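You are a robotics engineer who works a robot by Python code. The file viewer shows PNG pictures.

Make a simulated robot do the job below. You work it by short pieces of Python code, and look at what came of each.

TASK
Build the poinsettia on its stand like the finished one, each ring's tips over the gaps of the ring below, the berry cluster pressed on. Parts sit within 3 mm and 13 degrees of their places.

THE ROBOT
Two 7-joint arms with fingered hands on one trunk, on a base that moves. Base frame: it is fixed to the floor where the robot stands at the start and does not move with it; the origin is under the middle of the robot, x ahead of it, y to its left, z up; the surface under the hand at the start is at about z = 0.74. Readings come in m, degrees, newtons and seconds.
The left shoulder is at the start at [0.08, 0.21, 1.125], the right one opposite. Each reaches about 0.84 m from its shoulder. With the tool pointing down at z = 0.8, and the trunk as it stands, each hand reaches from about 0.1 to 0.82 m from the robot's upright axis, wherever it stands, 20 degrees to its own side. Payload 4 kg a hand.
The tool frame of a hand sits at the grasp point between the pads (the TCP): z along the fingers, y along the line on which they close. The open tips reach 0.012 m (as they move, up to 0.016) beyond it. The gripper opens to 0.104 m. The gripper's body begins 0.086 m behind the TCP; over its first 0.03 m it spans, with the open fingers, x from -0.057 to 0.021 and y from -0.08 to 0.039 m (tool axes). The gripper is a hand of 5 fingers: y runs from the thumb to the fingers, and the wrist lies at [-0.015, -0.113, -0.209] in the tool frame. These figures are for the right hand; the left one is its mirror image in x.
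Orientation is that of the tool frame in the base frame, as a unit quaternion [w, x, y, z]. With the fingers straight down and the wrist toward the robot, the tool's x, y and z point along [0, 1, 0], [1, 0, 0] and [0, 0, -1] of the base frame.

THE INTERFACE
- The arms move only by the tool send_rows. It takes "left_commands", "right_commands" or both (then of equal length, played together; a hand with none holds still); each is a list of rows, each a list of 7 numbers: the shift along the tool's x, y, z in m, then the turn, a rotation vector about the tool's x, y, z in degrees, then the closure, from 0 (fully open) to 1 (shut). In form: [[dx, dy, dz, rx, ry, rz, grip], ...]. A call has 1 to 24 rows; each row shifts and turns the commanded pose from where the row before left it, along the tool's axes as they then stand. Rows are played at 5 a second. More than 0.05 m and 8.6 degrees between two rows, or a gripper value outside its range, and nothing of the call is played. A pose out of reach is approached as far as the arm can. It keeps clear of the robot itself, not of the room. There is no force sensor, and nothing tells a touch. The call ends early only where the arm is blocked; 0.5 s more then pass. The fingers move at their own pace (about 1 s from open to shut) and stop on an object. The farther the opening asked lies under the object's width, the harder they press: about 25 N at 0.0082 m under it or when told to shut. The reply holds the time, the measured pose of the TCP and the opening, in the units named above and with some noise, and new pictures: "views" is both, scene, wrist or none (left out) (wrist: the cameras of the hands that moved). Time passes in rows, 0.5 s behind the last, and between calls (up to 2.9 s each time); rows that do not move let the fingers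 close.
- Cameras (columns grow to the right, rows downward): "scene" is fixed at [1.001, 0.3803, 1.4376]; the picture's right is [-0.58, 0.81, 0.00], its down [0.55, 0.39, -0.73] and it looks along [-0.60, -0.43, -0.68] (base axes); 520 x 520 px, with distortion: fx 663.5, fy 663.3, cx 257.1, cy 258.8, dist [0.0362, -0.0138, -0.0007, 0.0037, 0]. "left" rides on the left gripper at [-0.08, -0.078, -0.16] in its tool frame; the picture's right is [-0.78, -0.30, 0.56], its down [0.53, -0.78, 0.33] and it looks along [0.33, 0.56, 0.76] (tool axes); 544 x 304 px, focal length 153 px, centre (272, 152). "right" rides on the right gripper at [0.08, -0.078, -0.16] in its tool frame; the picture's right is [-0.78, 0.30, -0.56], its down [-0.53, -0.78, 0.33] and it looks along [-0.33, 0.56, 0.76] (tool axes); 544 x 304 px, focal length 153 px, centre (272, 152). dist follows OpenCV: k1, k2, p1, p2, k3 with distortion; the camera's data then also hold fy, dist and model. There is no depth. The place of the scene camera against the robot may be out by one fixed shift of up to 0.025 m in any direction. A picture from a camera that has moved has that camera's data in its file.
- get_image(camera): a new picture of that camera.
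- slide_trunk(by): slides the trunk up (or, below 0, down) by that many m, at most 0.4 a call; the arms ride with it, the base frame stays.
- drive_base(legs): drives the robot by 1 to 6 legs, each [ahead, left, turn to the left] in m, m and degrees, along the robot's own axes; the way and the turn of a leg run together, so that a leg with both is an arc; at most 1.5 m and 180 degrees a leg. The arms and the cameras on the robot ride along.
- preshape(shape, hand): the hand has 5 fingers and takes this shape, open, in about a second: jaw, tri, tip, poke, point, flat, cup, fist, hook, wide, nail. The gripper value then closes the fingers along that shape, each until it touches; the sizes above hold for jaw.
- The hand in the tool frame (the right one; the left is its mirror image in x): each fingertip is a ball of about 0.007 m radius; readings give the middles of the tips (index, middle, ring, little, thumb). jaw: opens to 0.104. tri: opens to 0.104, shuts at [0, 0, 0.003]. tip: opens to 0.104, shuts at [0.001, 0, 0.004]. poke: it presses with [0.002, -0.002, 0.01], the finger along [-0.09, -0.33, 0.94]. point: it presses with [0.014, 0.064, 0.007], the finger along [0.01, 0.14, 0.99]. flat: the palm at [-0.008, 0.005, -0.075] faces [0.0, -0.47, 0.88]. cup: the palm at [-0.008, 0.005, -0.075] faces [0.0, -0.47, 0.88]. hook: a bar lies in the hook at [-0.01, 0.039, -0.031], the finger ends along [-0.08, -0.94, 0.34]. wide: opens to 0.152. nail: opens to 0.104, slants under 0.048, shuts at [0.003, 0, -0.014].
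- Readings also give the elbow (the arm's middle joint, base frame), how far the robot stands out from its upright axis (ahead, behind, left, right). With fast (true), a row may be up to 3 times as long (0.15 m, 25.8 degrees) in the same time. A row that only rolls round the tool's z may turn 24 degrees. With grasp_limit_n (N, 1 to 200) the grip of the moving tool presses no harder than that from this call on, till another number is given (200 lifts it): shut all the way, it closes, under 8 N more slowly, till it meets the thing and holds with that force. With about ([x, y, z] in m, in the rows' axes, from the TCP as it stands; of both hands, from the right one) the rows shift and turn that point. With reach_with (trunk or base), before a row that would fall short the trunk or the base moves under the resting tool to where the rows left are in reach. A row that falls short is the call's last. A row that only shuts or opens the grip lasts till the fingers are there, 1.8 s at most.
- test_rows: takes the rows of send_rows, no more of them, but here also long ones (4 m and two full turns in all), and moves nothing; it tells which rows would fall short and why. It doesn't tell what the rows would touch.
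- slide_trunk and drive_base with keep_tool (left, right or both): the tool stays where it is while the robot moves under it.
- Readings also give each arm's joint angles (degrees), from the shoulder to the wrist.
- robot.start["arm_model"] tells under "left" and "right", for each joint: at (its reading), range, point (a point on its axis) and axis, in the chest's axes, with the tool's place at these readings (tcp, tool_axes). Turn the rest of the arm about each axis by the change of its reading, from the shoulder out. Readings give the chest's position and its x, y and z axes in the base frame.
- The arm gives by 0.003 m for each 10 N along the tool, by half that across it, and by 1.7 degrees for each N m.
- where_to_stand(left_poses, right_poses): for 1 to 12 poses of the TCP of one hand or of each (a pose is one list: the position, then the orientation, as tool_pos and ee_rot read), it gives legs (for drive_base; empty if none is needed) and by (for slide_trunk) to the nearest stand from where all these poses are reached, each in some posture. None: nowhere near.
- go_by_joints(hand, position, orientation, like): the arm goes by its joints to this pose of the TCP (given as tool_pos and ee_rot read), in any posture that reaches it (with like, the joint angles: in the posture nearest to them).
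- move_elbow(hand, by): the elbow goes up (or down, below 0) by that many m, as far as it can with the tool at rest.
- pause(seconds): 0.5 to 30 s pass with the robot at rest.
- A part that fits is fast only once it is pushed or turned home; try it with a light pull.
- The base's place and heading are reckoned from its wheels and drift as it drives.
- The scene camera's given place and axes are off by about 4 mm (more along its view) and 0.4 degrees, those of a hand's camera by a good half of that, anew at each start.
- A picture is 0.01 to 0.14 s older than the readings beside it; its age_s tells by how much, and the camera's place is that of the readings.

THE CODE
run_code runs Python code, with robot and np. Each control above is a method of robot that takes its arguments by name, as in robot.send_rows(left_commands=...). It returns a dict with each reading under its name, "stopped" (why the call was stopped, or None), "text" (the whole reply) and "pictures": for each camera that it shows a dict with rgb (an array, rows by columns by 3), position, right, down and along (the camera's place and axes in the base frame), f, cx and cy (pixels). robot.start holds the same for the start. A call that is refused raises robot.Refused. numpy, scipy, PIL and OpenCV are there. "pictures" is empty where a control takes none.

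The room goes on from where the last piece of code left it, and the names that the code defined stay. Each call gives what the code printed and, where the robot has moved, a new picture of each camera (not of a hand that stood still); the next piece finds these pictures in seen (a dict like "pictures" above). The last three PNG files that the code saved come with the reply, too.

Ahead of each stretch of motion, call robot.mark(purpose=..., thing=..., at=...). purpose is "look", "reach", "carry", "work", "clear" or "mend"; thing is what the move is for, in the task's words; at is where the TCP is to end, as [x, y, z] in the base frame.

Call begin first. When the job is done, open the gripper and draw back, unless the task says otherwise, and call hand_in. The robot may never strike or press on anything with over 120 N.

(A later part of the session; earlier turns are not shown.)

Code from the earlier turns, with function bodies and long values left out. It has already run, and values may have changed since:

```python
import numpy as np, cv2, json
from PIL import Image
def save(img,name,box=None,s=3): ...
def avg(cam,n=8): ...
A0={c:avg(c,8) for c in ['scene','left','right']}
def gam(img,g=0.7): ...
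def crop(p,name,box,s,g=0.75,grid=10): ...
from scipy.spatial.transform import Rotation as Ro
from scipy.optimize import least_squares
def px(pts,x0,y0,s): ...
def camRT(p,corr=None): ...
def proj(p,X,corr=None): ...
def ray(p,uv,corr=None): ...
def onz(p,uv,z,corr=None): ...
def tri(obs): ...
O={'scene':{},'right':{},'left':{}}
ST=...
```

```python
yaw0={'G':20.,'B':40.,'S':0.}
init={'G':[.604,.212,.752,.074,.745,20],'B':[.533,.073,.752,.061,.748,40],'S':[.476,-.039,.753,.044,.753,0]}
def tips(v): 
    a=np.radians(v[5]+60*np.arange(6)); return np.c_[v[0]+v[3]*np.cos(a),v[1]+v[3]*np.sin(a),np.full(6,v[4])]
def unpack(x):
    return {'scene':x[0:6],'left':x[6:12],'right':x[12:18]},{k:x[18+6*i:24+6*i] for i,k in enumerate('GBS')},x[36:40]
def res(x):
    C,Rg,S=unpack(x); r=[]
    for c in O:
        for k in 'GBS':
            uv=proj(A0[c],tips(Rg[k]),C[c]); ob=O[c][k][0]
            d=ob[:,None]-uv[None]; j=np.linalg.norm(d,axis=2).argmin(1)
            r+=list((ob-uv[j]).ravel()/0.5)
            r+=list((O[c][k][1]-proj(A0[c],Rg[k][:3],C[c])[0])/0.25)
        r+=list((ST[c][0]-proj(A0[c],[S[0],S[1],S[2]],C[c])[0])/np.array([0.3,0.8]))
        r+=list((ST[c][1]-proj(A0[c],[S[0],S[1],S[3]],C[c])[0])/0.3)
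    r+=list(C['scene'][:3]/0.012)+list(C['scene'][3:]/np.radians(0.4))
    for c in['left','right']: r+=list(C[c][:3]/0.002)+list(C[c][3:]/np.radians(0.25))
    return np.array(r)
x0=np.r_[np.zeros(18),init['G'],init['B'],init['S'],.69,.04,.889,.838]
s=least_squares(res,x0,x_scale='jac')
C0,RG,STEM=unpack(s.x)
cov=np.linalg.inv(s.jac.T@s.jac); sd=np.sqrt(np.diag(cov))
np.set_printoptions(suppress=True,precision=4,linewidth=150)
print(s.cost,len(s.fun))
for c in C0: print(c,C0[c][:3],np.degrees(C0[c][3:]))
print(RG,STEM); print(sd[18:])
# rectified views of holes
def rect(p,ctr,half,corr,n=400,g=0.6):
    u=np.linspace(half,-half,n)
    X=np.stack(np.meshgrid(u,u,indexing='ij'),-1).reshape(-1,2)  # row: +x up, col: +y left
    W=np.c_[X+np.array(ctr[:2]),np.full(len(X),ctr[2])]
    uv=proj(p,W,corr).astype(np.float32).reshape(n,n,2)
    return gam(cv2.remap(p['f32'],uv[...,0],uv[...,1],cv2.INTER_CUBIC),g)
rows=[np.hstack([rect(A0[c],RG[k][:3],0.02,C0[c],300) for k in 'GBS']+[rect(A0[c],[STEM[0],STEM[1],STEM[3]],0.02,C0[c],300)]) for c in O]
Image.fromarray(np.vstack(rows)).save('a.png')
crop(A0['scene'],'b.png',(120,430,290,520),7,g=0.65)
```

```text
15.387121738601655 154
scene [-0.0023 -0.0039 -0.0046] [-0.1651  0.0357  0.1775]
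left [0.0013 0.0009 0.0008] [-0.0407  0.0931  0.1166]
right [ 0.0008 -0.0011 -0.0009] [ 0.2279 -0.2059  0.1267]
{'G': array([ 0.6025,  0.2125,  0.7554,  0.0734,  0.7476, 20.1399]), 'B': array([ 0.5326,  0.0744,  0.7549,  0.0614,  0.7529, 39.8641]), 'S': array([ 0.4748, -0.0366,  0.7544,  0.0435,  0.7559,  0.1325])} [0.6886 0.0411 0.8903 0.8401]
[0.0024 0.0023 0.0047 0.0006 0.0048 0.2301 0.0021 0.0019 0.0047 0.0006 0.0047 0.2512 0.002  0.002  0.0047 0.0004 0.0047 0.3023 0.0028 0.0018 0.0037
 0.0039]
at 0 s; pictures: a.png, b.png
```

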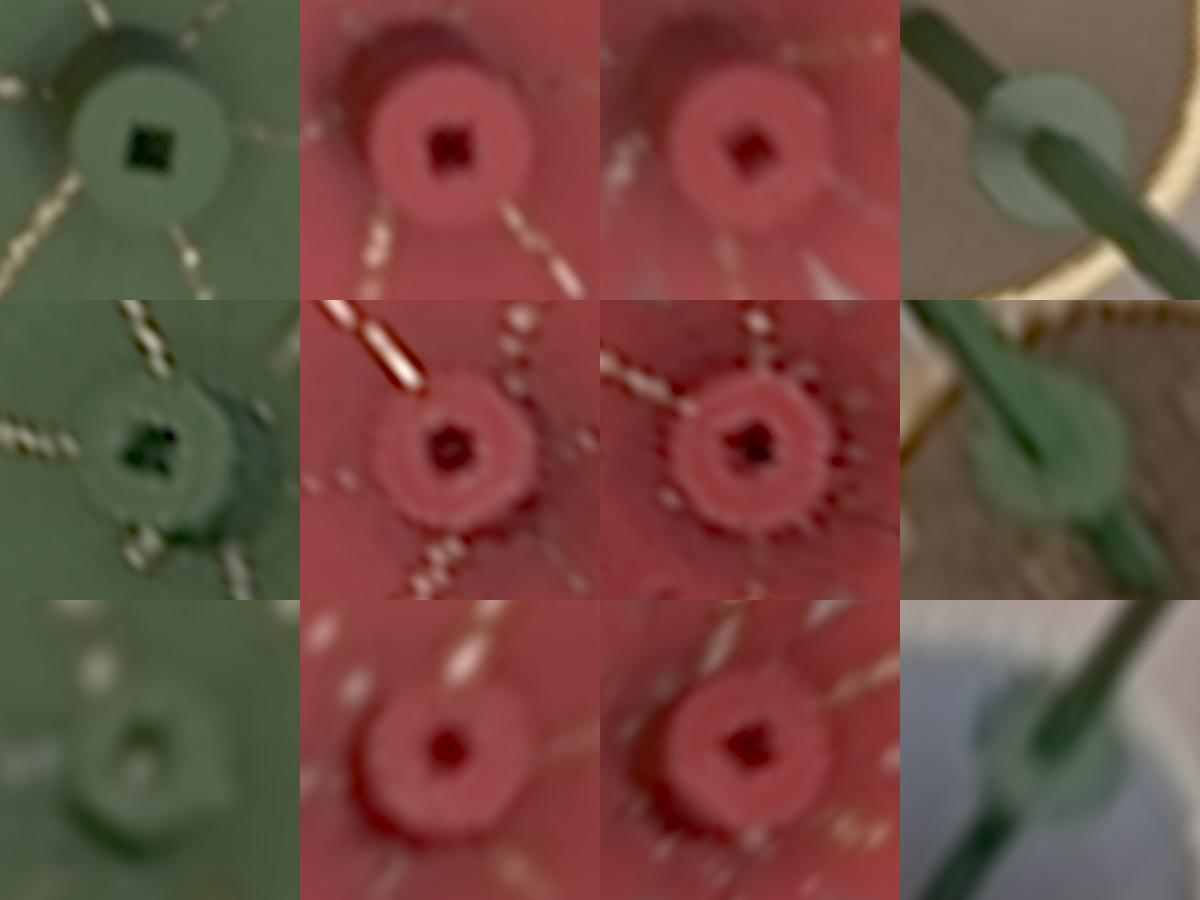

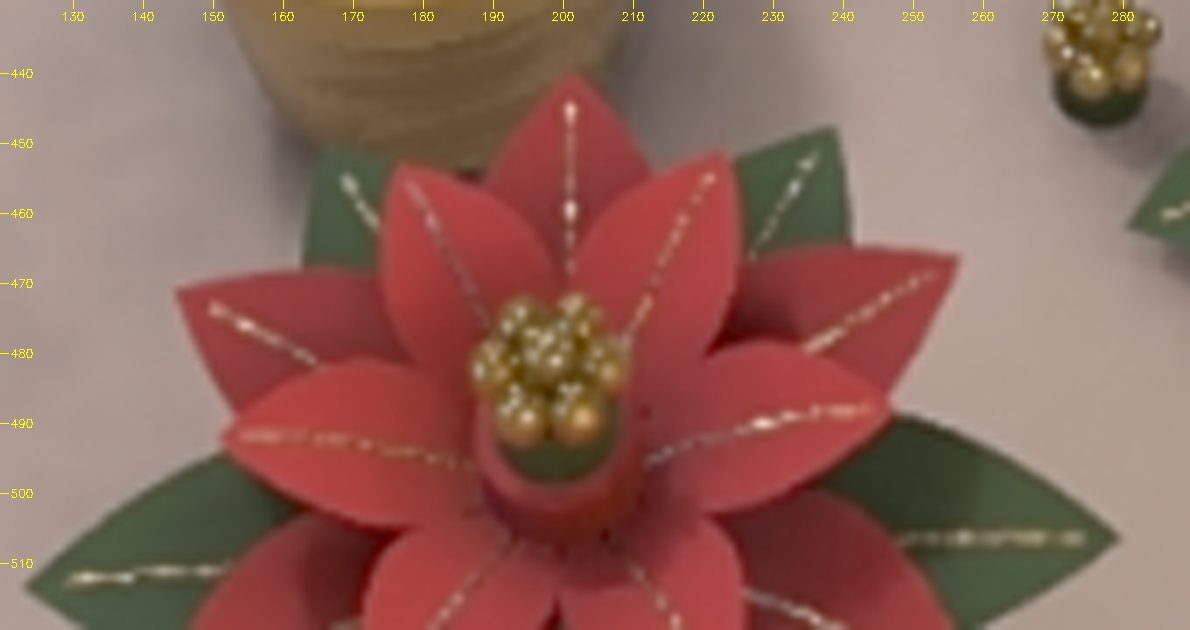

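```python
def sideview(p,ctr,z0,z1,half,corr,res=0.0001):
    R,t=camRT(p,corr); v=t[:2]-np.array(ctr[:2]); v/=np.linalg.norm(v); rt=np.array([-v[1],v[0]])
    us=np.arange(-half,half+res/2,res); zs=np.arange(z1,z0,-res)
    Z,U=np.meshgrid(zs,us,indexing='ij')
    W=np.stack([ctr[0]+U*rt[0],ctr[1]+U*rt[1],Z],-1).reshape(-1,3)
    uv=proj(p,W,corr).astype(np.float32).reshape(len(zs),len(us),2)
    return cv2.remap(p['f32'],uv[...,0],uv[...,1],cv2.INTER_CUBIC),us,zs,np.degrees(np.arctan2(v[1],v[0]))
import matplotlib; matplotlib.use('Agg'); import matplotlib.pyplot as plt
fig,ax=plt.subplots(2,3,figsize=(14,13),gridspec_kw={'height_ratios':[3,1]})
for i,c in enumerate(O):
    im,us,zs,az=sideview(A0[c],STEM,0.80,0.90,0.014,C0[c])
    ax[0,i].imshow(gam(im*1.6,0.7),extent=[us[0]*1e3,us[-1]*1e3,zs[-1],zs[0]]);ax[0,i].set_aspect(1000);ax[0,i].set_title(f'{c} az {az:.1f}')
    for (a,b,col) in [(0.868,0.876,'r'),(0.852,0.862,'g'),(0.884,0.888,'b'),(0.818,0.824,'k')]:
        m=(zs>a)&(zs<b); ax[1,i].plot(us*1e3,im[m].mean(0)[:,0],col); ax[1,i].plot(us*1e3,im[m].mean(0)[:,1],col+'--')
    ax[1,i].grid()
plt.tight_layout();plt.savefig('a.png',dpi=90)
```

```text
Traceback (most recent call last):
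  File "code7", line 9, in <module>
    import matplotlib; matplotlib.use('Agg'); import matplotlib.pyplot as plt
    ^^^^^^^^^^^^^^^^^
ModuleNotFoundError: No module named 'matplotlib'
at 0 s; pictures: none, as the robot has not moved
```

```python
outs=[]
for i,c in enumerate(O):
    im,us,zs,az=sideview(A0[c],STEM,0.805,0.90,0.014,C0[c])
    g=gam(im*1.8,0.8).copy()
    for u in range(-12,13,2):
        X=int(np.argmin(abs(us-u*1e-3))); cv2.line(g,(X,0),(X,8 if u else 16),(255,255,0),1)
    for z in np.arange(0.81,0.9,0.01):
        Y=int(np.argmin(abs(zs-z))); cv2.putText(g,'%.2f'%z,(0,Y+3),0,0.4,(255,255,0),1); cv2.line(g,(35,Y),(45,Y),(255,255,0),1)
    outs.append(g); print(c,az)
    for (a,b) in [(0.884,0.888),(0.870,0.877),(0.852,0.860),(0.818,0.824)]:
        m=(zs>a)&(zs<b); pr=im[m].mean(0)
        idx=np.arange(85,200,5)
        if a==0.884: print('u   ',(us[idx]*1e3).round(1))
        print(a,'R',pr[idx,0].round(0).astype(int)); print(a,'G',pr[idx,1].round(0).astype(int))
Image.fromarray(np.hstack(outs)).save('a.png')
```

```text
scene 47.05673588946868
u    [-5.5 -5.  -4.5 -4.  -3.5 -3.  -2.5 -2.  -1.5 -1.  -0.5 -0.   0.5  1.   1.5  2.   2.5  3.   3.5  4.   4.5  5.   5.5]
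0.884 R [101 101 100 101  99  87  69  49  36  28  27  28  26  28  33  46  68  90 105 107 109 107 107]
0.884 G [85 86 87 89 89 81 66 50 40 35 36 36 34 33 36 45 64 82 93 94 93 92 91]
0.87 R [108 108 103  89  70  52  41  32  28  26  26  26  26  25  24  24  25  34  59  88 108 110 109]
0.87 G [93 95 92 81 65 51 43 38 35 34 34 35 34 33 31 29 28 33 54 80 96 96 93]
0.852 R [107 104  93  80  61  48  37  30  25  23  23  23  23  24  23  24  25  34  52  73  87  93  97]
0.852 G [90 89 82 72 57 48 40 35 33 31 32 32 32 32 31 30 29 35 49 66 77 80 82]
0.818 R [69 68 63 56 44 33 23 20 19 18 18 18 18 18 18 19 20 24 36 49 60 63 65]
0.818 G [54 55 52 48 39 31 24 22 23 24 24 24 23 23 22 22 21 23 32 42 50 52 51]
right -143.8681095808299
u    [-5.5 -5.  -4.5 -4.  -3.5 -3.  -2.5 -2.  -1.5 -1.  -0.5 -0.   0.5  1.   1.5  2.   2.5  3.   3.5  4.   4.5  5.   5.5]
0.884 R [ 87  87  88  91  92  83  64  42  22  13  15  23  30  33  36  45  63  81  98 111 111 106 101]
0.884 G [ 73  75  77  81  84  79  64  45  28  21  25  33  41  42  43  49  63  78  92 101  99  92  86]
0.87 R [107 101  80  54  28  12   9  14  18  21  25  29  30  28  26  27  30  33  42  58  77  95 109]
0.87 G [94 90 72 48 26 13 13 20 27 33 39 44 46 44 41 40 39 40 45 57 73 88 98]
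0.852 R [37 36 37 36 33 26 19 15 15 19 25 29 30 30 29 30 31 32 33 34 34 34 34]
0.852 G [29 31 33 35 34 30 25 23 26 33 40 45 48 48 47 46 46 45 43 40 37 34 31]
0.818 R [34 33 30 24 19 14 10  9 10 12 13 13 13 14 16 19 23 26 28 28 27 27 29]
0.818 G [27 28 27 24 20 17 16 17 20 23 25 26 26 27 28 31 33 35 34 32 29 26 25]
left 145.1893492152843
u    [-5.5 -5.  -4.5 -4.  -3.5 -3.  -2.5 -2.  -1.5 -1.  -0.5 -0.   0.5  1.   1.5  2.   2.5  3.   3.5  4.   4.5  5.   5.5]
0.884 R [139 142 139 128 114  97  78  58  42  29  23  22  28  39  59  81 103 123 138 143 138 133 130]
0.884 G [120 124 122 113 101  86  69  51  36  25  19  18  23  33  51  71  91 110 122 125 120 113 110]
0.87 R [137 136 129 113  94  75  55  37  26  21  18  17  19  26  37  53  69  85 101 113 118 120 123]
0.87 G [118 119 113  99  83  66  48  33  24  20  18  17  19  24  34  48  62  76  89  99 103 104 106]
0.852 R [129 127 118 102  85  68  50  33  23  18  15  14  16  22  33  49  66  82  98 111 117 118 117]
0.852 G [117 115 108  94  78  62  46  32  23  19  17  17  19  24  34  48  63  78  92 103 107 107 106]
0.818 R [47 45 41 35 29 22 15 10  7  5  5  5  5  6 10 16 23 30 37 44 48 50 49]
0.818 G [50 49 45 40 34 27 21 17 14 13 12 12 12 13 17 22 29 35 42 48 52 53 52]
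at 0 s; pictures: a.png
```

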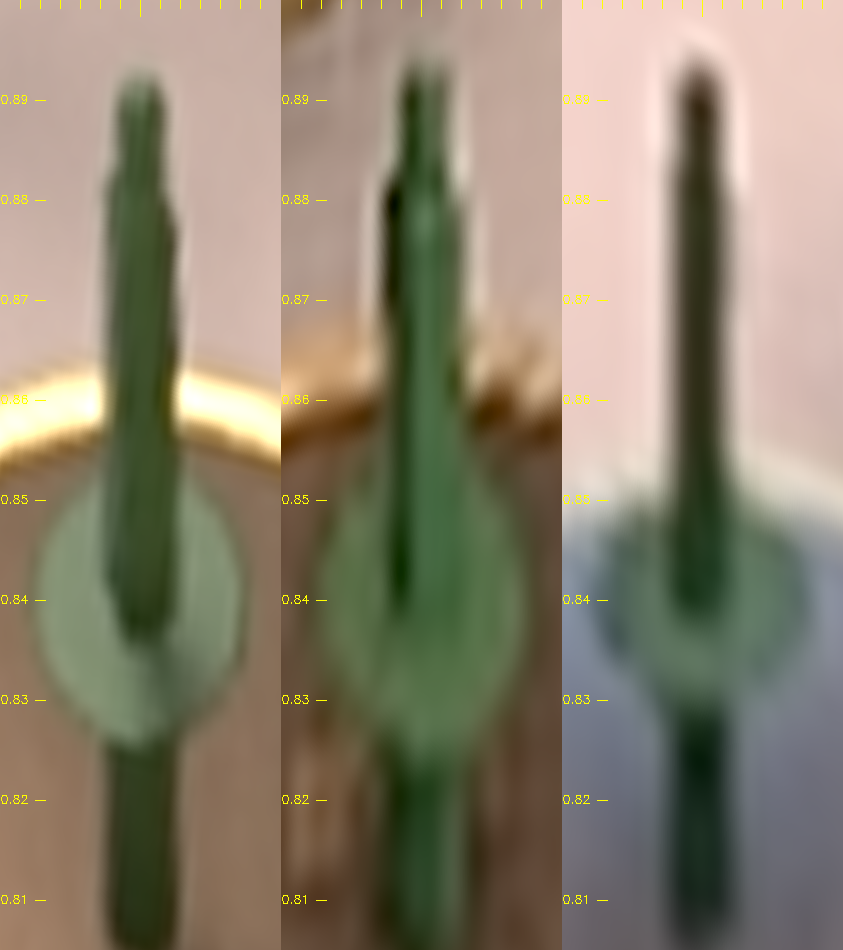

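```python
from scipy.ndimage import gaussian_filter
def lum(p): 
    f=p['f32'] if 'f32' in p else p['rgb'].astype(np.float32)
    return f@np.array([0.299,0.587,0.114],np.float32)
SS=8
def polymask(uv,box,ss=SS):
    # smooth signed-distance rasteriser for a convex polygon
    x0,y0,x1,y1=box
    xs=x0-0.5+(np.arange((x1-x0)*ss)+0.5)/ss; ys=y0-0.5+(np.arange((y1-y0)*ss)+0.5)/ss
    X,Y=np.meshgrid(xs,ys)
    idx=cv2.convexHull((uv*100).astype(np.float32),returnPoints=False).ravel(); h=uv[idx]
    c=h.mean(0); d=np.full(X.shape,1e9)
    for a,b in zip(h,np.roll(h,-1,0)):
        n=np.array([-(b-a)[1],(b-a)[0]]); L=np.linalg.norm(n)
        if L<1e-9: continue
        n/=L
        if n@(c-a)<0:n=-n
        d=np.minimum(d,(X-a[0])*n[0]+(Y-a[1])*n[1])
    return np.clip(d*ss+0.5,0,1)
def down(m,sig,ss=SS):
    m=gaussian_filter(m,abs(sig)*ss,mode='nearest')
    return m.reshape(m.shape[0]//ss,ss,m.shape[1]//ss,ss).mean((1,3))
def sq(c,a,yaw,z=None):
    an=np.radians(yaw+45+90*np.arange(4)); r=a/np.sqrt(2)
    return np.c_[c[0]+r*np.cos(an),c[1]+r*np.sin(an),np.full(4,c[2] if z is None else z)]
def circ(c,r,z=None,n=24):
    an=np.arange(n)*2*np.pi/n; r=r*(1+ (np.pi/n)**2/3)
    return np.c_[c[0]+r*np.cos(an),c[1]+r*np.sin(an),np.full(n,c[2] if z is None else z)]
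def fithole(p,ctr,yaw,corr,a=0.006):
    u=proj(p,ctr,corr)[0]; box=(int(u[0])-10,int(u[1])-10,int(u[0])+11,int(u[1])+11)
    I=lum(p)[box[1]:box[3],box[0]:box[2]]
    w=down(polymask(proj(p,circ(ctr,0.0075),corr),box),0.01)>0.5
    def f(x):
        m=down(polymask(proj(p,sq([ctr[0]+x[0]*1e-3,ctr[1]+x[1]*1e-3,ctr[2]],x[2]*1e-3,x[3]),corr),box),x[4])
        A=np.c_[np.ones(w.sum()),m[w]]; k=np.linalg.lstsq(A,I[w],rcond=None)[0]; f.k=k
        return A@k-I[w]
    s=least_squares(f,[0,0,a*1e3,yaw,0.5],diff_step=None,x_scale=[.1,.1,.1,2,.1],jac='3-point')
    f(s.x)
    return s.x,np.sqrt(np.mean(s.fun**2)),f.k
for k,y in zip('GBS',[-10,10,30]):
    print(k,fithole(A0['scene'],RG[k][:3],y+5,C0['scene']))
    print(k,'right',fithole(A0['right'],RG[k][:3],y+5,C0['right']))
# finished flower + berry
p=A0['scene']
b=tri([(A0['scene'],px((147,360),260,390,8),C0['scene']),(A0['right'],px((858,400),0,60,9),C0['right']),(A0['left'],px((560,685),300,45,9),C0['left'])]);print('berry',b)
fb=tri([(A0['scene'],px((548,365),120,430,7),C0['scene']),(A0['right'],px((420,170),85,0,9),C0['right']),(A0['left'],px((165,195),300,45,9),C0['left'])]);print('model berry',fb)
for nm,pts,R in [('G',[(1120,538),(836,126),(24,588)],RG['G'][3]),('B',[(962,257),(573,72),(175,290)],RG['B'][3]),('S',[(895,408),(725,150),(398,163),(218,438)],RG['S'][3])]:
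    uv=px(pts,120,430,7)
    def f(x):
        T=tips([x[0],x[1],0,R,x[2],x[3]]); q=proj(p,T,C0['scene']); j=np.linalg.norm(uv[:,None]-q[None],axis=2).argmin(1)
        return np.r_[(uv-q[j]).ravel(),(x[:2]-fb[:2])/0.001]
    best=min([least_squares(f,[fb[0],fb[1],0.86,y],x_scale=[1e-3,1e-3,1e-3,1]) for y in (0,20,40)],key=lambda s:s.cost)
    print(nm,best.x,best.cost)
```

```text
G (array([ 0.0035,  0.0011,  6.0307, -9.7604,  0.3935]), np.float64(1.2340871355102256), array([ 49.7666, -45.4156]))
G right (array([  0.0366,   0.0468,   6.4497, -13.6017,   0.0223]), np.float64(4.030510139766651), array([ 45.287 , -36.8306]))
B (array([ 0.0453, -0.0761,  6.2016,  7.9219,  0.4136]), np.float64(1.613045177975024), array([ 60.0253, -48.8653]))
B right (array([-0.0041, -0.0865,  6.2293, 10.1348,  0.0048]), np.float64(4.020669424794504), array([ 54.9581, -44.1331]))
S (array([ 0.0567, -0.012 ,  6.1812, 33.6287,  0.4205]), np.float64(1.5082106785718243), array([ 55.8257, -40.4379]))
S right (array([ 0.204 , -0.0321,  6.2883, 22.0896,  0.0232]), np.float64(3.9807647617567965), array([ 48.3119, -37.1524]))
berry [0.6355 0.1454 0.7574]
model berry [0.7908 0.163  0.8981]
G [0.7911 0.1627 0.8457 8.1168] 0.13060228593570594
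B [  0.7911   0.1629   0.8662 -21.877 ] 0.17215854363628993
S [0.7911 0.1628 0.8835 8.1364] 0.31261035836885287
at 0 s; pictures: none, as the robot has not moved
```

```python
def stem_layers(p,corr,box,c,zc,a,yaw,zs,rt,ztop,rc=0.0105,rl=0.0035):
    R,t=camRT(p,corr)
    L=[]
    L.append(('low',polymask(proj(p,np.r_[circ(c,rl,zc-0.002),circ(c,rl,zc-0.032)],corr),box)))
    L.append(('colside',polymask(proj(p,np.r_[circ(c,rc,zc),circ(c,rc,zc-0.001)],corr),box)))
    L.append(('col',polymask(proj(p,circ(c,rc,zc),corr),box)))
    lo=sq(c,a,yaw,zc);hi=sq(c,a,yaw,zs)
    allm=polymask(proj(p,np.r_[lo,hi],corr),box); L.append(('shaft',allm))
    vis=[]
    for i in range(4):
        j=(i+1)%4; n=(lo[i]+lo[j])/2-np.array([c[0],c[1],zc]); dd=n@(t-lo[i])/np.linalg.norm(n)
        vis.append((dd,i,j))
    vis.sort(reverse=True); _,i,j=vis[0]
    L.append(('face',polymask(proj(p,np.array([lo[i],lo[j],hi[j],hi[i]]),corr),box)))
    L.append(('top',polymask(proj(p,hi,corr),box)))
    pts=[circ(c,rt,zs)]+[circ(c,rt*np.cos(e),ztop-rt+rt*np.sin(e)) for e in np.radians([0,20,40,60,80])]
    L.append(('tip',polymask(proj(p,np.vstack(pts),corr),box)))
    return L
def compose(L,sig):
    rem=np.ones_like(L[0][1]); out=[]
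    for n,m in L[::-1]:
        out.append(down(m*rem,sig)); rem=rem*(1-m)
    return out[::-1],down(rem,sig)
p=A0['scene']; box=(162,346,188,392)
I=p['f32'][box[1]:box[3],box[0]:box[2]]; Y=lum(p)[box[1]:box[3],box[0]:box[2]]
yy,xx=np.mgrid[box[1]:box[3],box[0]:box[2]]
w=((yy<364)|(yy>373+np.clip(170-xx,0,10)*0.5))&(yy<390)
top=(yy<368)
def f(x,ret=False):
    L=stem_layers(p,C0['scene'],box,STEM[:2]+x[:2]*1e-3,x[2]*1e-3,x[3]*1e-3,x[4],x[5]*1e-3,x[6]*1e-3,x[7]*1e-3,x[8]*1e-3)
    ms,bg=compose(L,x[9])
    cols=[bg*top,bg*top*(xx-174),bg*top*(yy-355),bg*~top,bg*~top*(xx-174),bg*~top*(yy-380)]+ms+[ms[4]*(yy-368)/10,ms[3]*(yy-368)/10]
    sh=np.exp(-((xx-178)**2+(yy-384)**2)/(2*2.2**2)); cols.append(ms[2]*sh)
    A=np.stack(cols,-1); k=np.linalg.lstsq(np.r_[A[w],0.01*np.eye(A.shape[-1])],np.r_[Y[w],np.zeros(A.shape[-1])],rcond=None)[0]
    if ret: return A@k,k
    return (A@k-Y)[w]
for y0 in [55,70,20]:
    s=least_squares(f,[0,0,840,5.6,y0,880,2.4,892,10.3,0.4],x_scale=[.1,.1,.1,.1,2,.3,.1,.3,.1,.05],diff_step=1e-4,max_nfev=25)
    print(y0,s.x,s.cost,np.sqrt(np.mean(s.fun**2)))
    if y0==55: sb=s
M,k=f(sb.x,True);print(k)
Image.fromarray(cv2.resize(np.hstack([gam(Y*1.8),gam(M*1.8),np.clip(128+(Y-M)*8*w,0,255).astype(np.uint8)]),None,fx=16,fy=16,interpolation=cv2.INTER_NEAREST)).save('a.png')
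```

```text
55 [  1.9512   2.1514 843.2254   5.6824  66.0928 883.3374   2.4722 894.0969  10.0216   0.3827] 2703.254182775617 2.495735617744103
70 [  1.4268   1.5896 842.2093   5.6901  66.0877 882.3977   2.4764 893.1748  10.0331   0.3828] 2704.6259319610817 2.4963687600363538
20 [  0.2748   0.3511 840.0053   5.7167 -23.9708 880.3237   2.4861 891.1471  10.0741   0.3826] 2707.866135413763 2.4978636657468796
[ 94.5129   0.2869   0.3995  53.8854  -0.1479   0.2328  19.4708  22.5059  65.6402  37.1864  25.8746  31.8075  33.5822  -3.3533  -5.9824 -35.7165]
at 0 s; pictures: a.png
```

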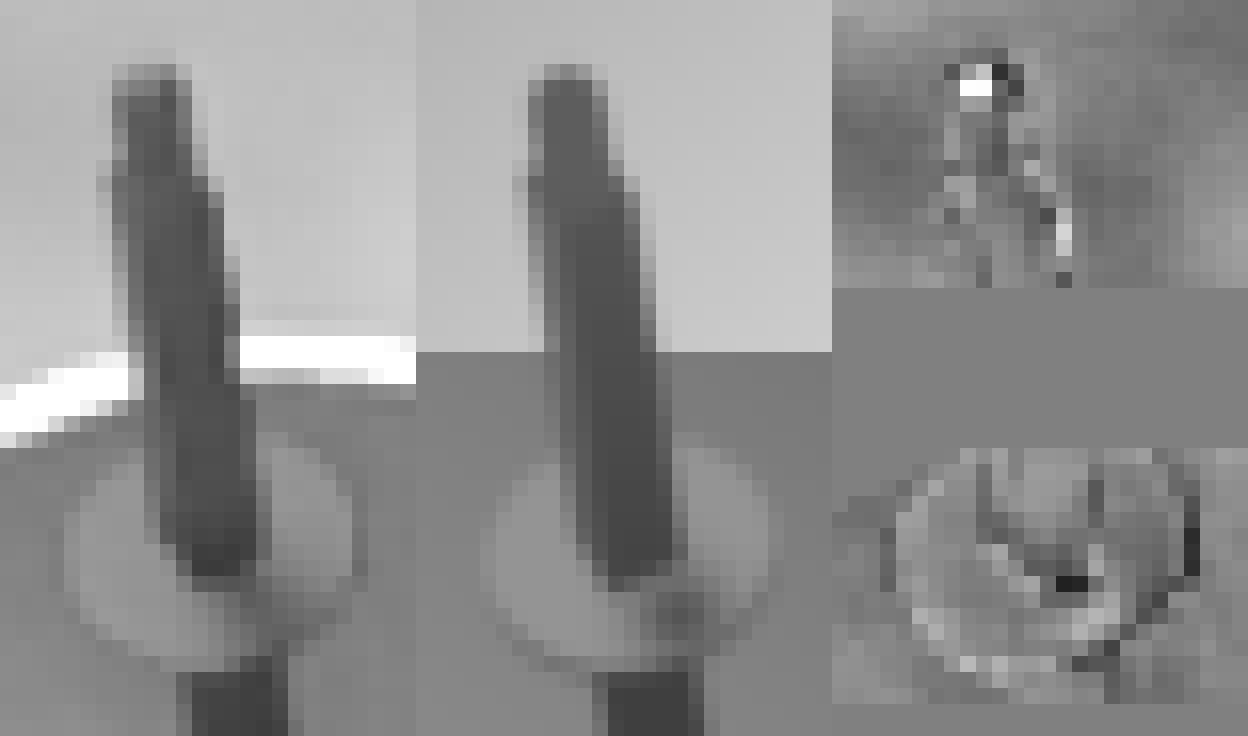

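```python
def planeview(p,ctr,az,z0,z1,half,corr,res=0.00012):
    rt=np.array([np.cos(np.radians(az)),np.sin(np.radians(az))])
    us=np.arange(-half,half+res/2,res); zs=np.arange(z1,z0,-res)
    Z,U=np.meshgrid(zs,us,indexing='ij')
    W=np.stack([ctr[0]+U*rt[0],ctr[1]+U*rt[1],Z],-1).reshape(-1,3)
    uv=proj(p,W,corr).astype(np.float32).reshape(len(zs),len(us),2)
    g=gam(cv2.remap(p['f32'],uv[...,0],uv[...,1],cv2.INTER_CUBIC)*1.4,0.7).copy()
    for u in np.arange(-0.07,0.071,0.01):
        X=int(np.argmin(abs(us-u))); 
        for z in np.arange(np.ceil(z0*200)/200,z1,0.005):
            Y=int(np.argmin(abs(zs-z))); cv2.circle(g,(X,Y),1,(0,255,255),-1)
            if abs(u+0.07)<1e-6: cv2.putText(g,'%.3f'%z,(0,Y+3),0,0.35,(255,255,0),1)
    return g
Image.fromarray(np.vstack([planeview(A0['scene'],RG[k][:2],az,0.735,0.77,0.075,C0['scene']) for k,az in [('G',140.1),('B',159.9),('S',120.1)]]+[planeview(A0['scene'],b[:2],122,0.73,0.78,0.075,C0['scene'])])).save('a.png')
def Rpsi(psi):
    c,s_=np.cos(np.radians(psi)),np.sin(np.radians(psi))
    return np.array([[-s_,c,0],[c,s_,0],[0,0,-1.]]).T
def quat(R):
    q=Ro.from_matrix(R).as_quat(); return [float(q[3]),float(q[0]),float(q[1]),float(q[2])]
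def Rq(q): return Ro.from_quat([q[1],q[2],q[3],q[0]]).as_matrix()
print(Rpsi(0),quat(Rpsi(0)))
def pose(p,psi): return [float(v) for v in p]+quat(Rpsi(psi))
for nm,P_ in [('G',[pose([.6025,.2125,.757],13),pose([.6025,.2125,.92],13)]),('stem',[pose([.689,.041,.92],0),pose([.689,.041,.855],0)]),('B',[pose([.533,.074,.757],-57),pose([.533,.074,.9],-57)]),('S',[pose([.475,-.037,.757],53)]),('be',[pose([.635,.145,.755],0)])]:
    r=robot.where_to_stand(right_poses=P_); print(nm,r['text'])
```

```text
[[-0.  1.  0.]
 [ 1.  0.  0.]
 [ 0.  0. -1.]] [0.0, 0.7071067811865475, 0.7071067811865475, 0.0]
G legs: [[0.075, 0.075, 0.0]]
by: 0.0
stem legs: [[0.075, 0.075, 0.0]]
by: 0.0
B legs: [[0.075, 0.075, 0.0]]
by: 0.0
S legs: []
by: 0.0
be legs: [[0.075, 0.075, 0.0]]
by: 0.0
at 0 s; pictures: scene, a.png
```

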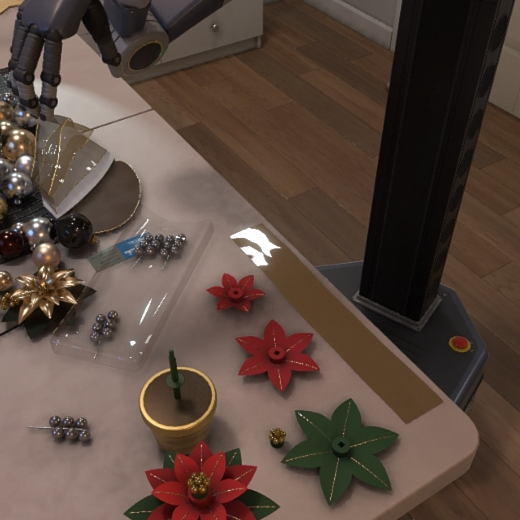

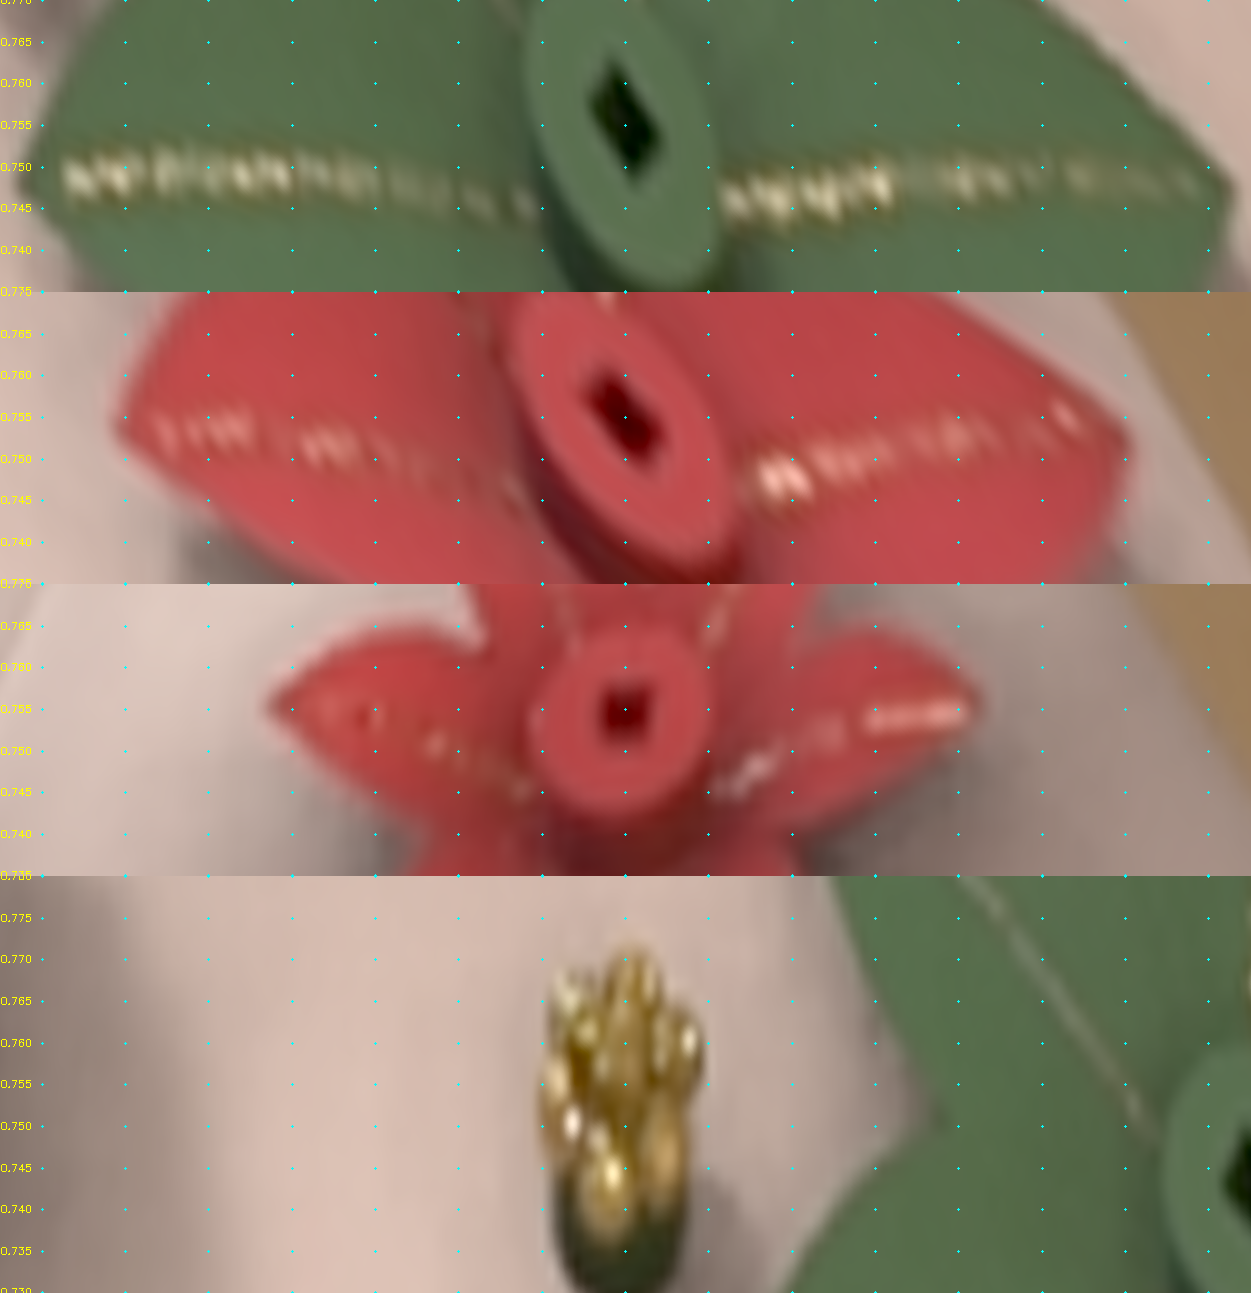

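```python
S0=robot.start
def rows_to(p0,R0,wps,grip):
    rows=[]
    for (p1,R1) in wps:
        d=R0.T@(np.array(p1)-p0); rv=np.degrees(Ro.from_matrix(R0.T@R1).as_rotvec())
        rows.append([*map(float,d),*map(float,rv),float(grip)]); p0=np.array(p1);R0=R1
    return rows
def trial(hand,wps):
    p0=np.array(S0[hand+'_tool_pos']);R0=Rq(S0[hand+'_ee_rot'])
    r=robot.test_rows(**{hand+'_commands':rows_to(p0,R0,[(np.array(p),Rpsi(a)) for p,a in wps],0.5)})
    return r['text']
for hand in ['right','left']:
  for ps in ([0,20,40] if hand=='right' else [0,-20,-40]):
    print(hand,ps)
    print(' G',trial(hand,[([.6025,.2125,.82],ps+13),([.6025,.2125,.757],ps+13),([.6025,.2125,.92],ps+13),([.689,.041,.92],ps),([.689,.041,.855],ps)]))
    print(' B',trial(hand,[([.533,.074,.82],ps-57),([.533,.074,.757],ps-57),([.689,.041,.92],ps)]))
    print(' S',trial(hand,[([.475,-.037,.82],ps+53),([.475,-.037,.757],ps+53),([.689,.041,.92],ps)]))
```

```text
right 0
 G every row is in reach
right fingertips at the last pose, as now bent (base frame): [[0.747, 0.047, 0.853], [0.748, 0.03, 0.852], [0.748, 0.013, 0.856], [0.746, -0.002, 0.875], [0.63, 0.041, 0.854]]
 B every row is in reach
right fingertips at the last pose, as now bent (base frame): [[0.747, 0.047, 0.918], [0.748, 0.03, 0.917], [0.748, 0.013, 0.921], [0.746, -0.002, 0.94], [0.63, 0.041, 0.919]]
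 S every row is in reach
right fingertips at the last pose, as now bent (base frame): [[0.746, 0.047, 0.918], [0.748, 0.03, 0.917], [0.748, 0.013, 0.921], [0.746, -0.002, 0.94], [0.63, 0.041, 0.919]]
right 20
 G every row is in reach
right fingertips at the last pose, as now bent (base frame): [[0.741, 0.067, 0.853], [0.748, 0.051, 0.852], [0.754, 0.035, 0.856], [0.757, 0.02, 0.875], [0.633, 0.021, 0.854]]
 B every row is in reach
right fingertips at the last pose, as now bent (base frame): [[0.741, 0.067, 0.918], [0.748, 0.051, 0.917], [0.753, 0.035, 0.921], [0.757, 0.02, 0.94], [0.633, 0.021, 0.919]]
 S every row is in reach
right fingertips at the last pose, as now bent (base frame): [[0.741, 0.067, 0.918], [0.748, 0.051, 0.917], [0.753, 0.035, 0.921], [0.757, 0.02, 0.94], [0.633, 0.021, 0.919]]
right 40
 G every row is in reach
right fingertips at the last pose, as now bent (base frame): [[0.729, 0.083, 0.853], [0.741, 0.071, 0.852], [0.752, 0.058, 0.856], [0.76, 0.045, 0.875], [0.643, 0.003, 0.854]]
 B every row is in reach
right fingertips at the last pose, as now bent (base frame): [[0.729, 0.083, 0.918], [0.741, 0.071, 0.917], [0.752, 0.058, 0.921], [0.76, 0.045, 0.94], [0.643, 0.003, 0.919]]
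 S every row is in reach
right fingertips at the last pose, as now bent (base frame): [[0.729, 0.083, 0.918], [0.741, 0.071, 0.917], [0.752, 0.058, 0.921], [0.76, 0.045, 0.94], [0.643, 0.003, 0.919]]
left 0
 G every row is in reach
left fingertips at the last pose, as now bent (base frame): [[0.746, 0.034, 0.854], [0.747, 0.051, 0.853], [0.748, 0.068, 0.857], [0.745, 0.083, 0.876], [0.629, 0.04, 0.855]]
 B every row is in reach
left fingertips at the last pose, as now bent (base frame): [[0.746, 0.034, 0.919], [0.747, 0.051, 0.918], [0.748, 0.068, 0.922], [0.745, 0.083, 0.941], [0.629, 0.04, 0.92]]
 S every row is in reach
left fingertips at the last pose, as now bent (base frame): [[0.746, 0.034, 0.919], [0.747, 0.051, 0.918], [0.748, 0.068, 0.922], [0.745, 0.083, 0.941], [0.629, 0.04, 0.92]]
left -20
 G every row is in reach
left fingertips at the last pose, as now bent (base frame): [[0.741, 0.015, 0.854], [0.747, 0.03, 0.853], [0.754, 0.046, 0.857], [0.756, 0.061, 0.876], [0.633, 0.06, 0.855]]
 B every row is in reach
left fingertips at the last pose, as now bent (base frame): [[0.74, 0.015, 0.919], [0.747, 0.03, 0.918], [0.754, 0.046, 0.922], [0.756, 0.061, 0.941], [0.633, 0.06, 0.92]]
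 S every row is in reach
left fingertips at the last pose, as now bent (base frame): [[0.74, 0.015, 0.919], [0.747, 0.03, 0.918], [0.754, 0.046, 0.922], [0.756, 0.061, 0.941], [0.633, 0.06, 0.92]]
left -40
 G every row is in reach
left fingertips at the last pose, as now bent (base frame): [[0.729, -0.002, 0.854], [0.74, 0.011, 0.853], [0.752, 0.023, 0.857], [0.759, 0.036, 0.876], [0.643, 0.078, 0.855]]
 B every row is in reach
left fingertips at the last pose, as now bent (base frame): [[0.729, -0.002, 0.919], [0.74, 0.011, 0.918], [0.752, 0.023, 0.922], [0.759, 0.036, 0.941], [0.643, 0.078, 0.92]]
 S every row is in reach
left fingertips at the last pose, as now bent (base frame): [[0.729, -0.002, 0.919], [0.74, 0.011, 0.918], [0.752, 0.023, 0.922], [0.759, 0.036, 0.941], [0.643, 0.078, 0.92]]
at 0 s; pictures: scene
```

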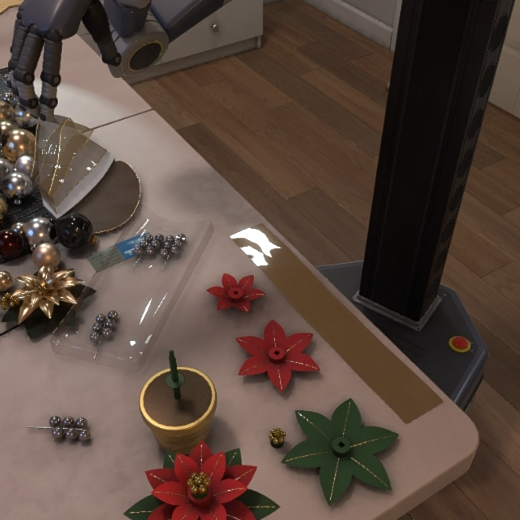

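```python
robot.mark(purpose="reach",thing="green leaf ring",at=[0.6025,0.2125,0.757])
r=robot.preshape(shape="tri",hand="right"); print(r['text']); LAST=r
```

```text
t: 0.9
left_tool_pos: [0.4637, 0.3337, 1.076]
left_ee_rot: [-0.001, 0.707, 0.707, -0.001]
left_opening: 0.1036
left_shape: jaw
left_fingertips: [[-0.0057, 0.0578, 0.0031], [0.0113, 0.0591, 0.0036], [0.0278, 0.0604, 0.0004], [0.0437, 0.0572, -0.0196], [-0.0002, -0.0592, 0.0024]]
left_joint angles: [55.4, 74.5, -31.9, 103.2, 59.6, -115.4, 18.9]
left_elbow: [0.2326, 0.4501, 1.0273]
right_tool_pos: [0.5506, -0.1971, 1.0625]
right_ee_rot: [0.0, 0.708, 0.707, -0.001]
right_opening: 0.1017
right_shape: tri
right_fingertips: [[0.009, 0.0587, 0.0037], [-0.0089, 0.0592, 0.0041], [-0.0251, -0.0072, -0.052], [-0.0374, -0.0089, -0.0561], [-0.0001, -0.0586, 0.0022]]
right_joint angles: [23.8, 72.3, -30.2, 93.1, 34.3, -115.5, 24.5]
right_elbow: [0.3328, -0.3331, 1.0191]
trunk travel left (down, up): [-0.5, 0.34]
robot x, y, heading: [-0.0005, 0.0006, 0.0]
stands out: [0.626, 0.27, 0.524, 0.402]
chest position: [0.0035, 0.0004, 1.1259]
chest axes: [[1.0, 0.0, -0.0027], [0.0, 1.0, -0.0005], [0.0027, 0.0005, 1.0]]
at 1 s; pictures: scene
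```

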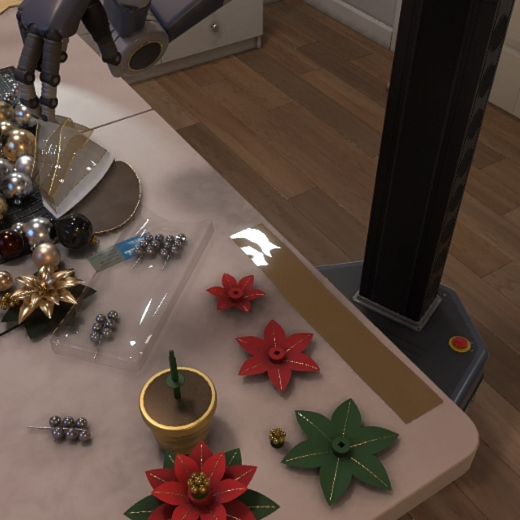

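```python
from scipy.interpolate import CubicSpline, PchipInterpolator
GRIP=0.0
def cur(r=None):
    r=r or LAST
    return np.array(r['right_tool_pos'],float),Rq(r['right_ee_rot'])
def psi_of(R): return np.degrees(np.arctan2(R[1,1],R[0,1]))
def plan(wps,g1=None,vmax=0.04,wmax=8.0,nmin=2,gspan=(0,1),start=None,ease=True):
    # wps: list of (pos,R); smooth path from the current pose
    p0,R0=start or cur()
    Ps=np.array([p0]+[np.array(w[0],float) for w in wps]); Rs=[R0]+[w[1] for w in wps]
    rv=np.array([Ro.from_matrix(R@R0.T).as_rotvec() for R in Rs])
    seg=np.maximum(np.linalg.norm(np.diff(Ps,axis=0),axis=1)/vmax,np.degrees(np.linalg.norm(np.diff(rv,axis=0),axis=1))/wmax)+1e-6
    s=np.r_[0,np.cumsum(seg)]
    F=PchipInterpolator(s,np.c_[Ps,rv]) if len(s)>2 else (lambda u: np.c_[Ps,rv][0]+np.outer(np.atleast_1d(u)/s[-1],np.c_[Ps,rv][1]-np.c_[Ps,rv][0]))
    n=max(nmin,int(np.ceil(s[-1])))
    while True:
        w=np.ones(n)
        if ease and n>=4: w[0]=0.55;w[-1]=0.4;w[-2]=0.8
        u=np.cumsum(w)/w.sum()*s[-1]; Q=F(u)
        pts=[(q[:3],Ro.from_rotvec(q[3:]).as_matrix()@R0) for q in Q]
        rows=rows_to(p0,R0,pts,GRIP); a=np.array(rows)
        if np.linalg.norm(a[:,:3],axis=1).max()<=min(0.049,vmax*1.2) and np.linalg.norm(a[:,3:6],axis=1).max()<=8.5: break
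        n+=1
    if g1 is not None:
        for i,row in enumerate(rows):
            fr=np.clip(((i+1)/n-gspan[0])/(gspan[1]-gspan[0]),0,1); row[6]=float(GRIP+(g1-GRIP)*fr)
    return rows
LOG=[]
def send(rows,**kw):
    global LAST,GRIP
    r=robot.send_rows(right_commands=rows,views=kw.pop('views','none'),**kw); LAST=r; GRIP=rows[-1][6]; LOG.append(r)
    p,R=cur(); tilt=np.degrees(Ro.from_matrix(R@Rpsi(psi_of(R)).T).as_rotvec())
    print('n',len(rows),'t',r['t'],'stopped',r['stopped'],'pos',p,'psi %.2f'%psi_of(R),'tilt',tilt[:2].round(2),'open',r['right_opening'],'\n tips',r['right_fingertips'],'\n q',r['right_joint angles'],'chest',r['chest position'],'base',r['robot x, y, heading'])
    return r
V={}
def look(name,cams=('scene','right'),n=6):
    V[name]={c:avg(c,n) for c in cams}; V[name]['r']=LAST; return V[name]
V['0']=dict(A0); V['0']['r']=robot.start
robot.mark(purpose="reach",thing="green leaf ring",at=[0.6025,0.2125,0.757])
rows=plan([([0.588,-0.01,0.935],Rpsi(6))],g1=0.66)
send(rows)
v=look('1')
u=proj(v['right'],[STEM[0],STEM[1],0.86],C0['right'])[0].astype(int);print(u)
crop(v['right'],'a.png',(u[0]-40,u[1]-35,u[0]+40,u[1]+55),11,g=0.65)
```

```text
n 7 t 3.5 stopped None pos [ 0.5846 -0.0088  0.9364] psi 5.84 tilt [-0.09  0.08] open 0.0352 
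 tips [[0.0087, 0.0235, 0.004], [-0.0083, 0.0253, 0.0048], [-0.0254, -0.0073, -0.0546], [-0.0366, -0.0081, -0.0616], [0.0004, -0.0269, 0.0039]] 
 q [6.3, 64.5, -50.5, 81.7, 26.2, -94.1, 41.5] chest [0.0026, 0.0012, 1.1256] base [-0.0005, 0.0006, 0.0]
[249 129]
at 4 s; pictures: scene, right, a.png
```

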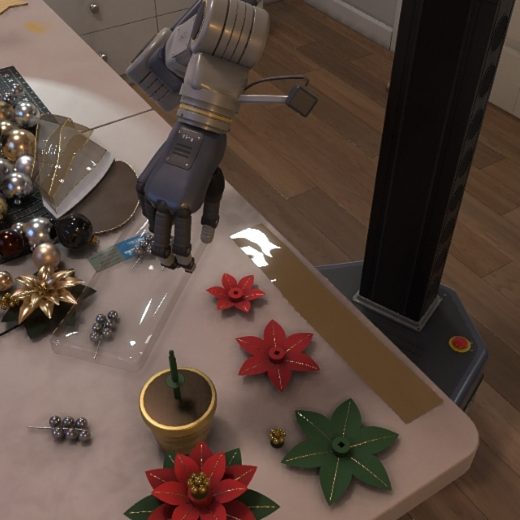

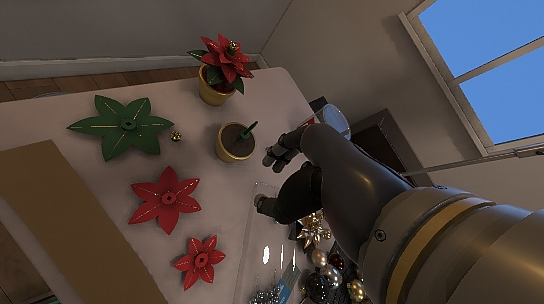

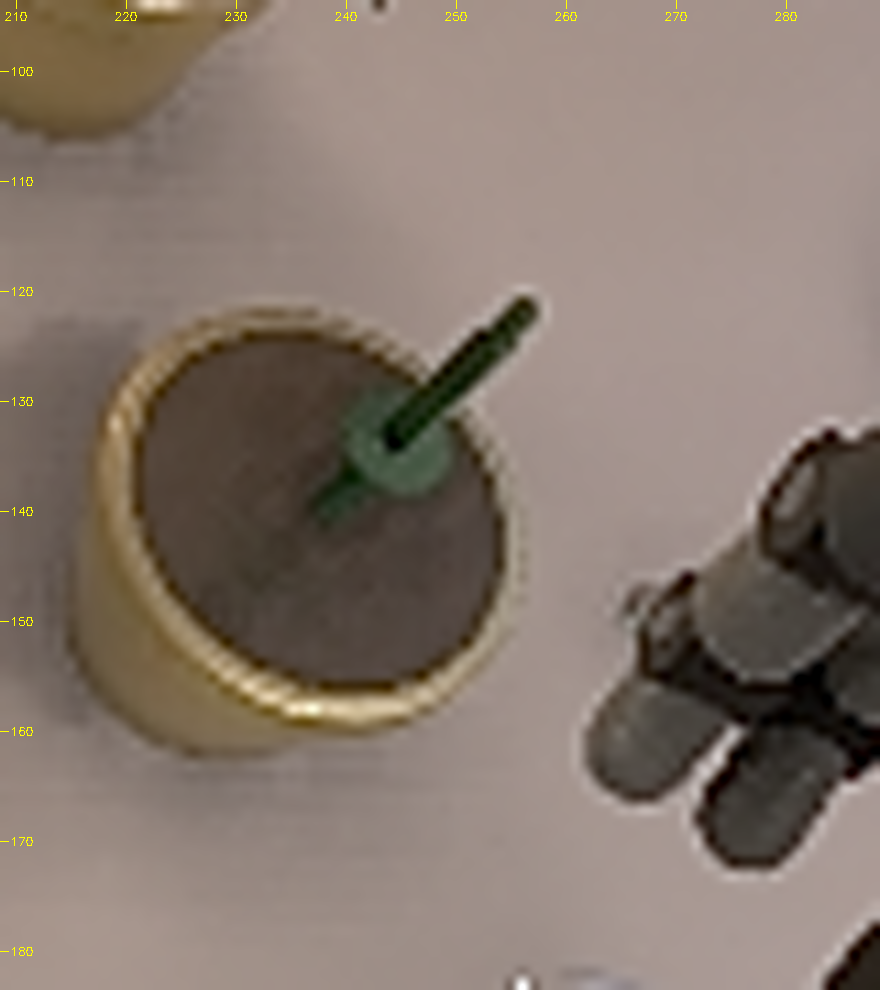

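```python
from scipy.ndimage import map_coordinates, spline_filter
# ---- ring outline model: shape = [R, w coeffs(4), z coeffs(3)], origin at hub top centre
TS=np.array([0.1,0.2,0.3,0.4,0.5,0.6,0.7,0.8,0.9])   # 0 at gap, 1 at tip
RGAP={'G':0.031,'B':0.029,'S':0.021}
def leaf_edge(k,sh,t):
    R=sh[0]; r=RGAP[k]+(R-RGAP[k])*t; q=1-t
    w=q*(sh[1]+sh[2]*q+sh[3]*q*q); z=sh[4]+sh[5]*q+sh[6]*q*q
    return r,w,z
def ring_pts(k,sh,t=TS):
    r,w,z=leaf_edge(k,sh,t); out=[]
    for i in range(6):
        a=np.radians(60*i); c,s_=np.cos(a),np.sin(a)
        for sg in(1,-1): out.append(np.c_[r*c-sg*w*s_,r*s_+sg*w*c,z])
    return np.vstack(out)
def ring_in(k,sh,t=TS):
    s2=np.array(sh,float).copy(); s2[1:4]*=0.5; return ring_pts(k,s2,t)
def place(P,po):  # po: x,y,z,yaw,tiltx,tilty (deg)
    R=Ro.from_rotvec(np.radians([po[4],po[5],0])).as_matrix()@Ro.from_euler('z',po[3],degrees=True).as_matrix()
    return P@R.T+np.array(po[:3])
def samp(p,uv):
    if 'sp' not in p: p['sp']=[spline_filter(p['f32'][...,i].astype(float),3) for i in range(3)]
    return np.stack([map_coordinates(p['sp'][i],[uv[...,1],uv[...,0]],order=3,prefilter=False,mode='nearest') for i in range(3)],-1)
def find_edges(p,uv,n,rng=2.5,mode='col',minc=10,check=None):
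    ss=np.arange(-rng-1.5,rng+1.51,0.1)
    pr=samp(p,uv[:,None]+ss[None,:,None]*n[:,None]); H,W=p['f32'].shape[:2]
    out=np.full(len(uv),np.nan)
    for i in range(len(uv)):
        if not(3<uv[i,0]<W-4 and 3<uv[i,1]<H-4): continue
        Yp=pr[i]@np.array([.299,.587,.114])
        if mode=='col':
            d=pr[i][-15:].mean(0)-pr[i][:15].mean(0)
            if np.linalg.norm(d)<minc: continue
            v=pr[i]@d/np.linalg.norm(d)
        elif mode=='up': v=Yp
        else: v=-Yp
        g=v[10:]-v[:-10]; gs=ss[5:-5]; m=np.abs(gs)<=rng
        j=np.argmax(np.where(m,g,-1e9))
        if g[j]<minc*0.5 or not(m[max(j-1,0)] and m[min(j+1,len(m)-1)]): continue
        j+=5; a,b_=max(j-12,0),min(j+12,len(v)-1); mid=(v[a]+v[b_])/2
        if check is not None and not check(pr[i][max(j-17,0)],pr[i][min(j+17,len(v)-1)]): continue
        cr=[q for q in range(a,b_) if v[q]<=mid<v[q+1]]
        if not cr: continue
        q=min(cr,key=lambda q:abs(q-j)); out[i]=ss[q]+0.1*(mid-v[q])/(v[q+1]-v[q])
    return out
isred=lambda c:c[0]>1.7*c[1]
isgreen=lambda c:c[1]>1.02*c[0]
CHK={'G':lambda a,b:isgreen(a) and not isgreen(b),'B':lambda a,b:isred(a) and not isred(b),'S':lambda a,b:isred(a) and not isred(b)}
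def normals(uv,uv2,uin):
    t=uv2-uv; t/=np.linalg.norm(t,axis=1)[:,None]; n=np.c_[-t[:,1],t[:,0]]
    return n*np.sign(((uv-uin)*n).sum(1))[:,None]
def ring_edges(p,corr,k,sh,po,rng=2.5,chk=True):
    uv=proj(p,place(ring_pts(k,sh),po),corr); uv2=proj(p,place(ring_pts(k,sh,TS+0.01),po),corr); ui=proj(p,place(ring_in(k,sh),po),corr)
    n=normals(uv,uv2,ui); e=find_edges(p,uv,n,rng,check=CHK[k] if chk is True else chk); ok=~np.isnan(e)
    return np.where(ok)[0],(uv+n*np.nan_to_num(e)[:,None])[ok],n[ok]
AN=np.radians(np.arange(0,360,7.5))
def circP(c,r,z,da=0,an=AN): return np.c_[c[0]+r*np.cos(an+da),c[1]+r*np.sin(an+da),np.full(len(an),z)]
def circ_edges(p,corr,c,r,z,mode,rng=2.0,check=None,an=AN,minc=10):
    uv=proj(p,circP(c,r,z,0,an),corr); n=normals(uv,proj(p,circP(c,r,z,0.01,an),corr),proj(p,circP(c,r*0.5,z,0,an),corr))
    e=find_edges(p,uv,n,rng,mode,minc,check); ok=~np.isnan(e)
    return np.where(ok)[0],(uv+n*np.nan_to_num(e)[:,None])[ok],n[ok]
SH={'G':np.array([.0734,.034,-.010,-.009,-.0078,.002,-.002]),'B':np.array([.0614,.028,-.008,-.006,-.002,0,-.002]),'S':np.array([.0435,.021,-.006,-.005,.0015,-.002,-.002])}
PO={k:np.r_[RG[k][:3],RG[k][5],0,0] for k in 'GBS'}
def overlay(p,sets,box,s,g=0.65):
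    img=gam(p['f32'],g)[box[1]:box[3],box[0]:box[2]]; big=cv2.resize(img,None,fx=s,fy=s,interpolation=cv2.INTER_CUBIC)
    for uv,col in sets:
        for u in np.atleast_2d(uv):
            if np.all(np.isfinite(u)) and np.abs(u).max()<2000: cv2.circle(big,(int((u[0]-box[0]+0.5)*s),int((u[1]-box[1]+0.5)*s)),2 if s>5 else 1,col,-1)
    return big
def allsets(p,c):
    S=[]
    for k in 'GBS':
        S.append((proj(p,place(ring_pts(k,SH[k]),PO[k]),c),(255,255,0))); S.append((ring_edges(p,c,k,SH[k],PO[k],3)[1],(0,255,255)))
    S.append((proj(p,circP(STEM,0.039,0.812),c),(255,255,0)))
    S.append((proj(p,[[STEM[0],STEM[1],STEM[2]],[STEM[0],STEM[1],STEM[3]]],c),(255,0,255)))
    return S
Image.fromarray(overlay(V['1']['right'],allsets(V['1']['right'],C0['right']),(50,70,290,300),5)).save('a.png')
Image.fromarray(overlay(A0['scene'],allsets(A0['scene'],C0['scene']),(130,260,410,515),4)).save('b.png')
```

```text
at 4 s; pictures: a.png, b.png
```

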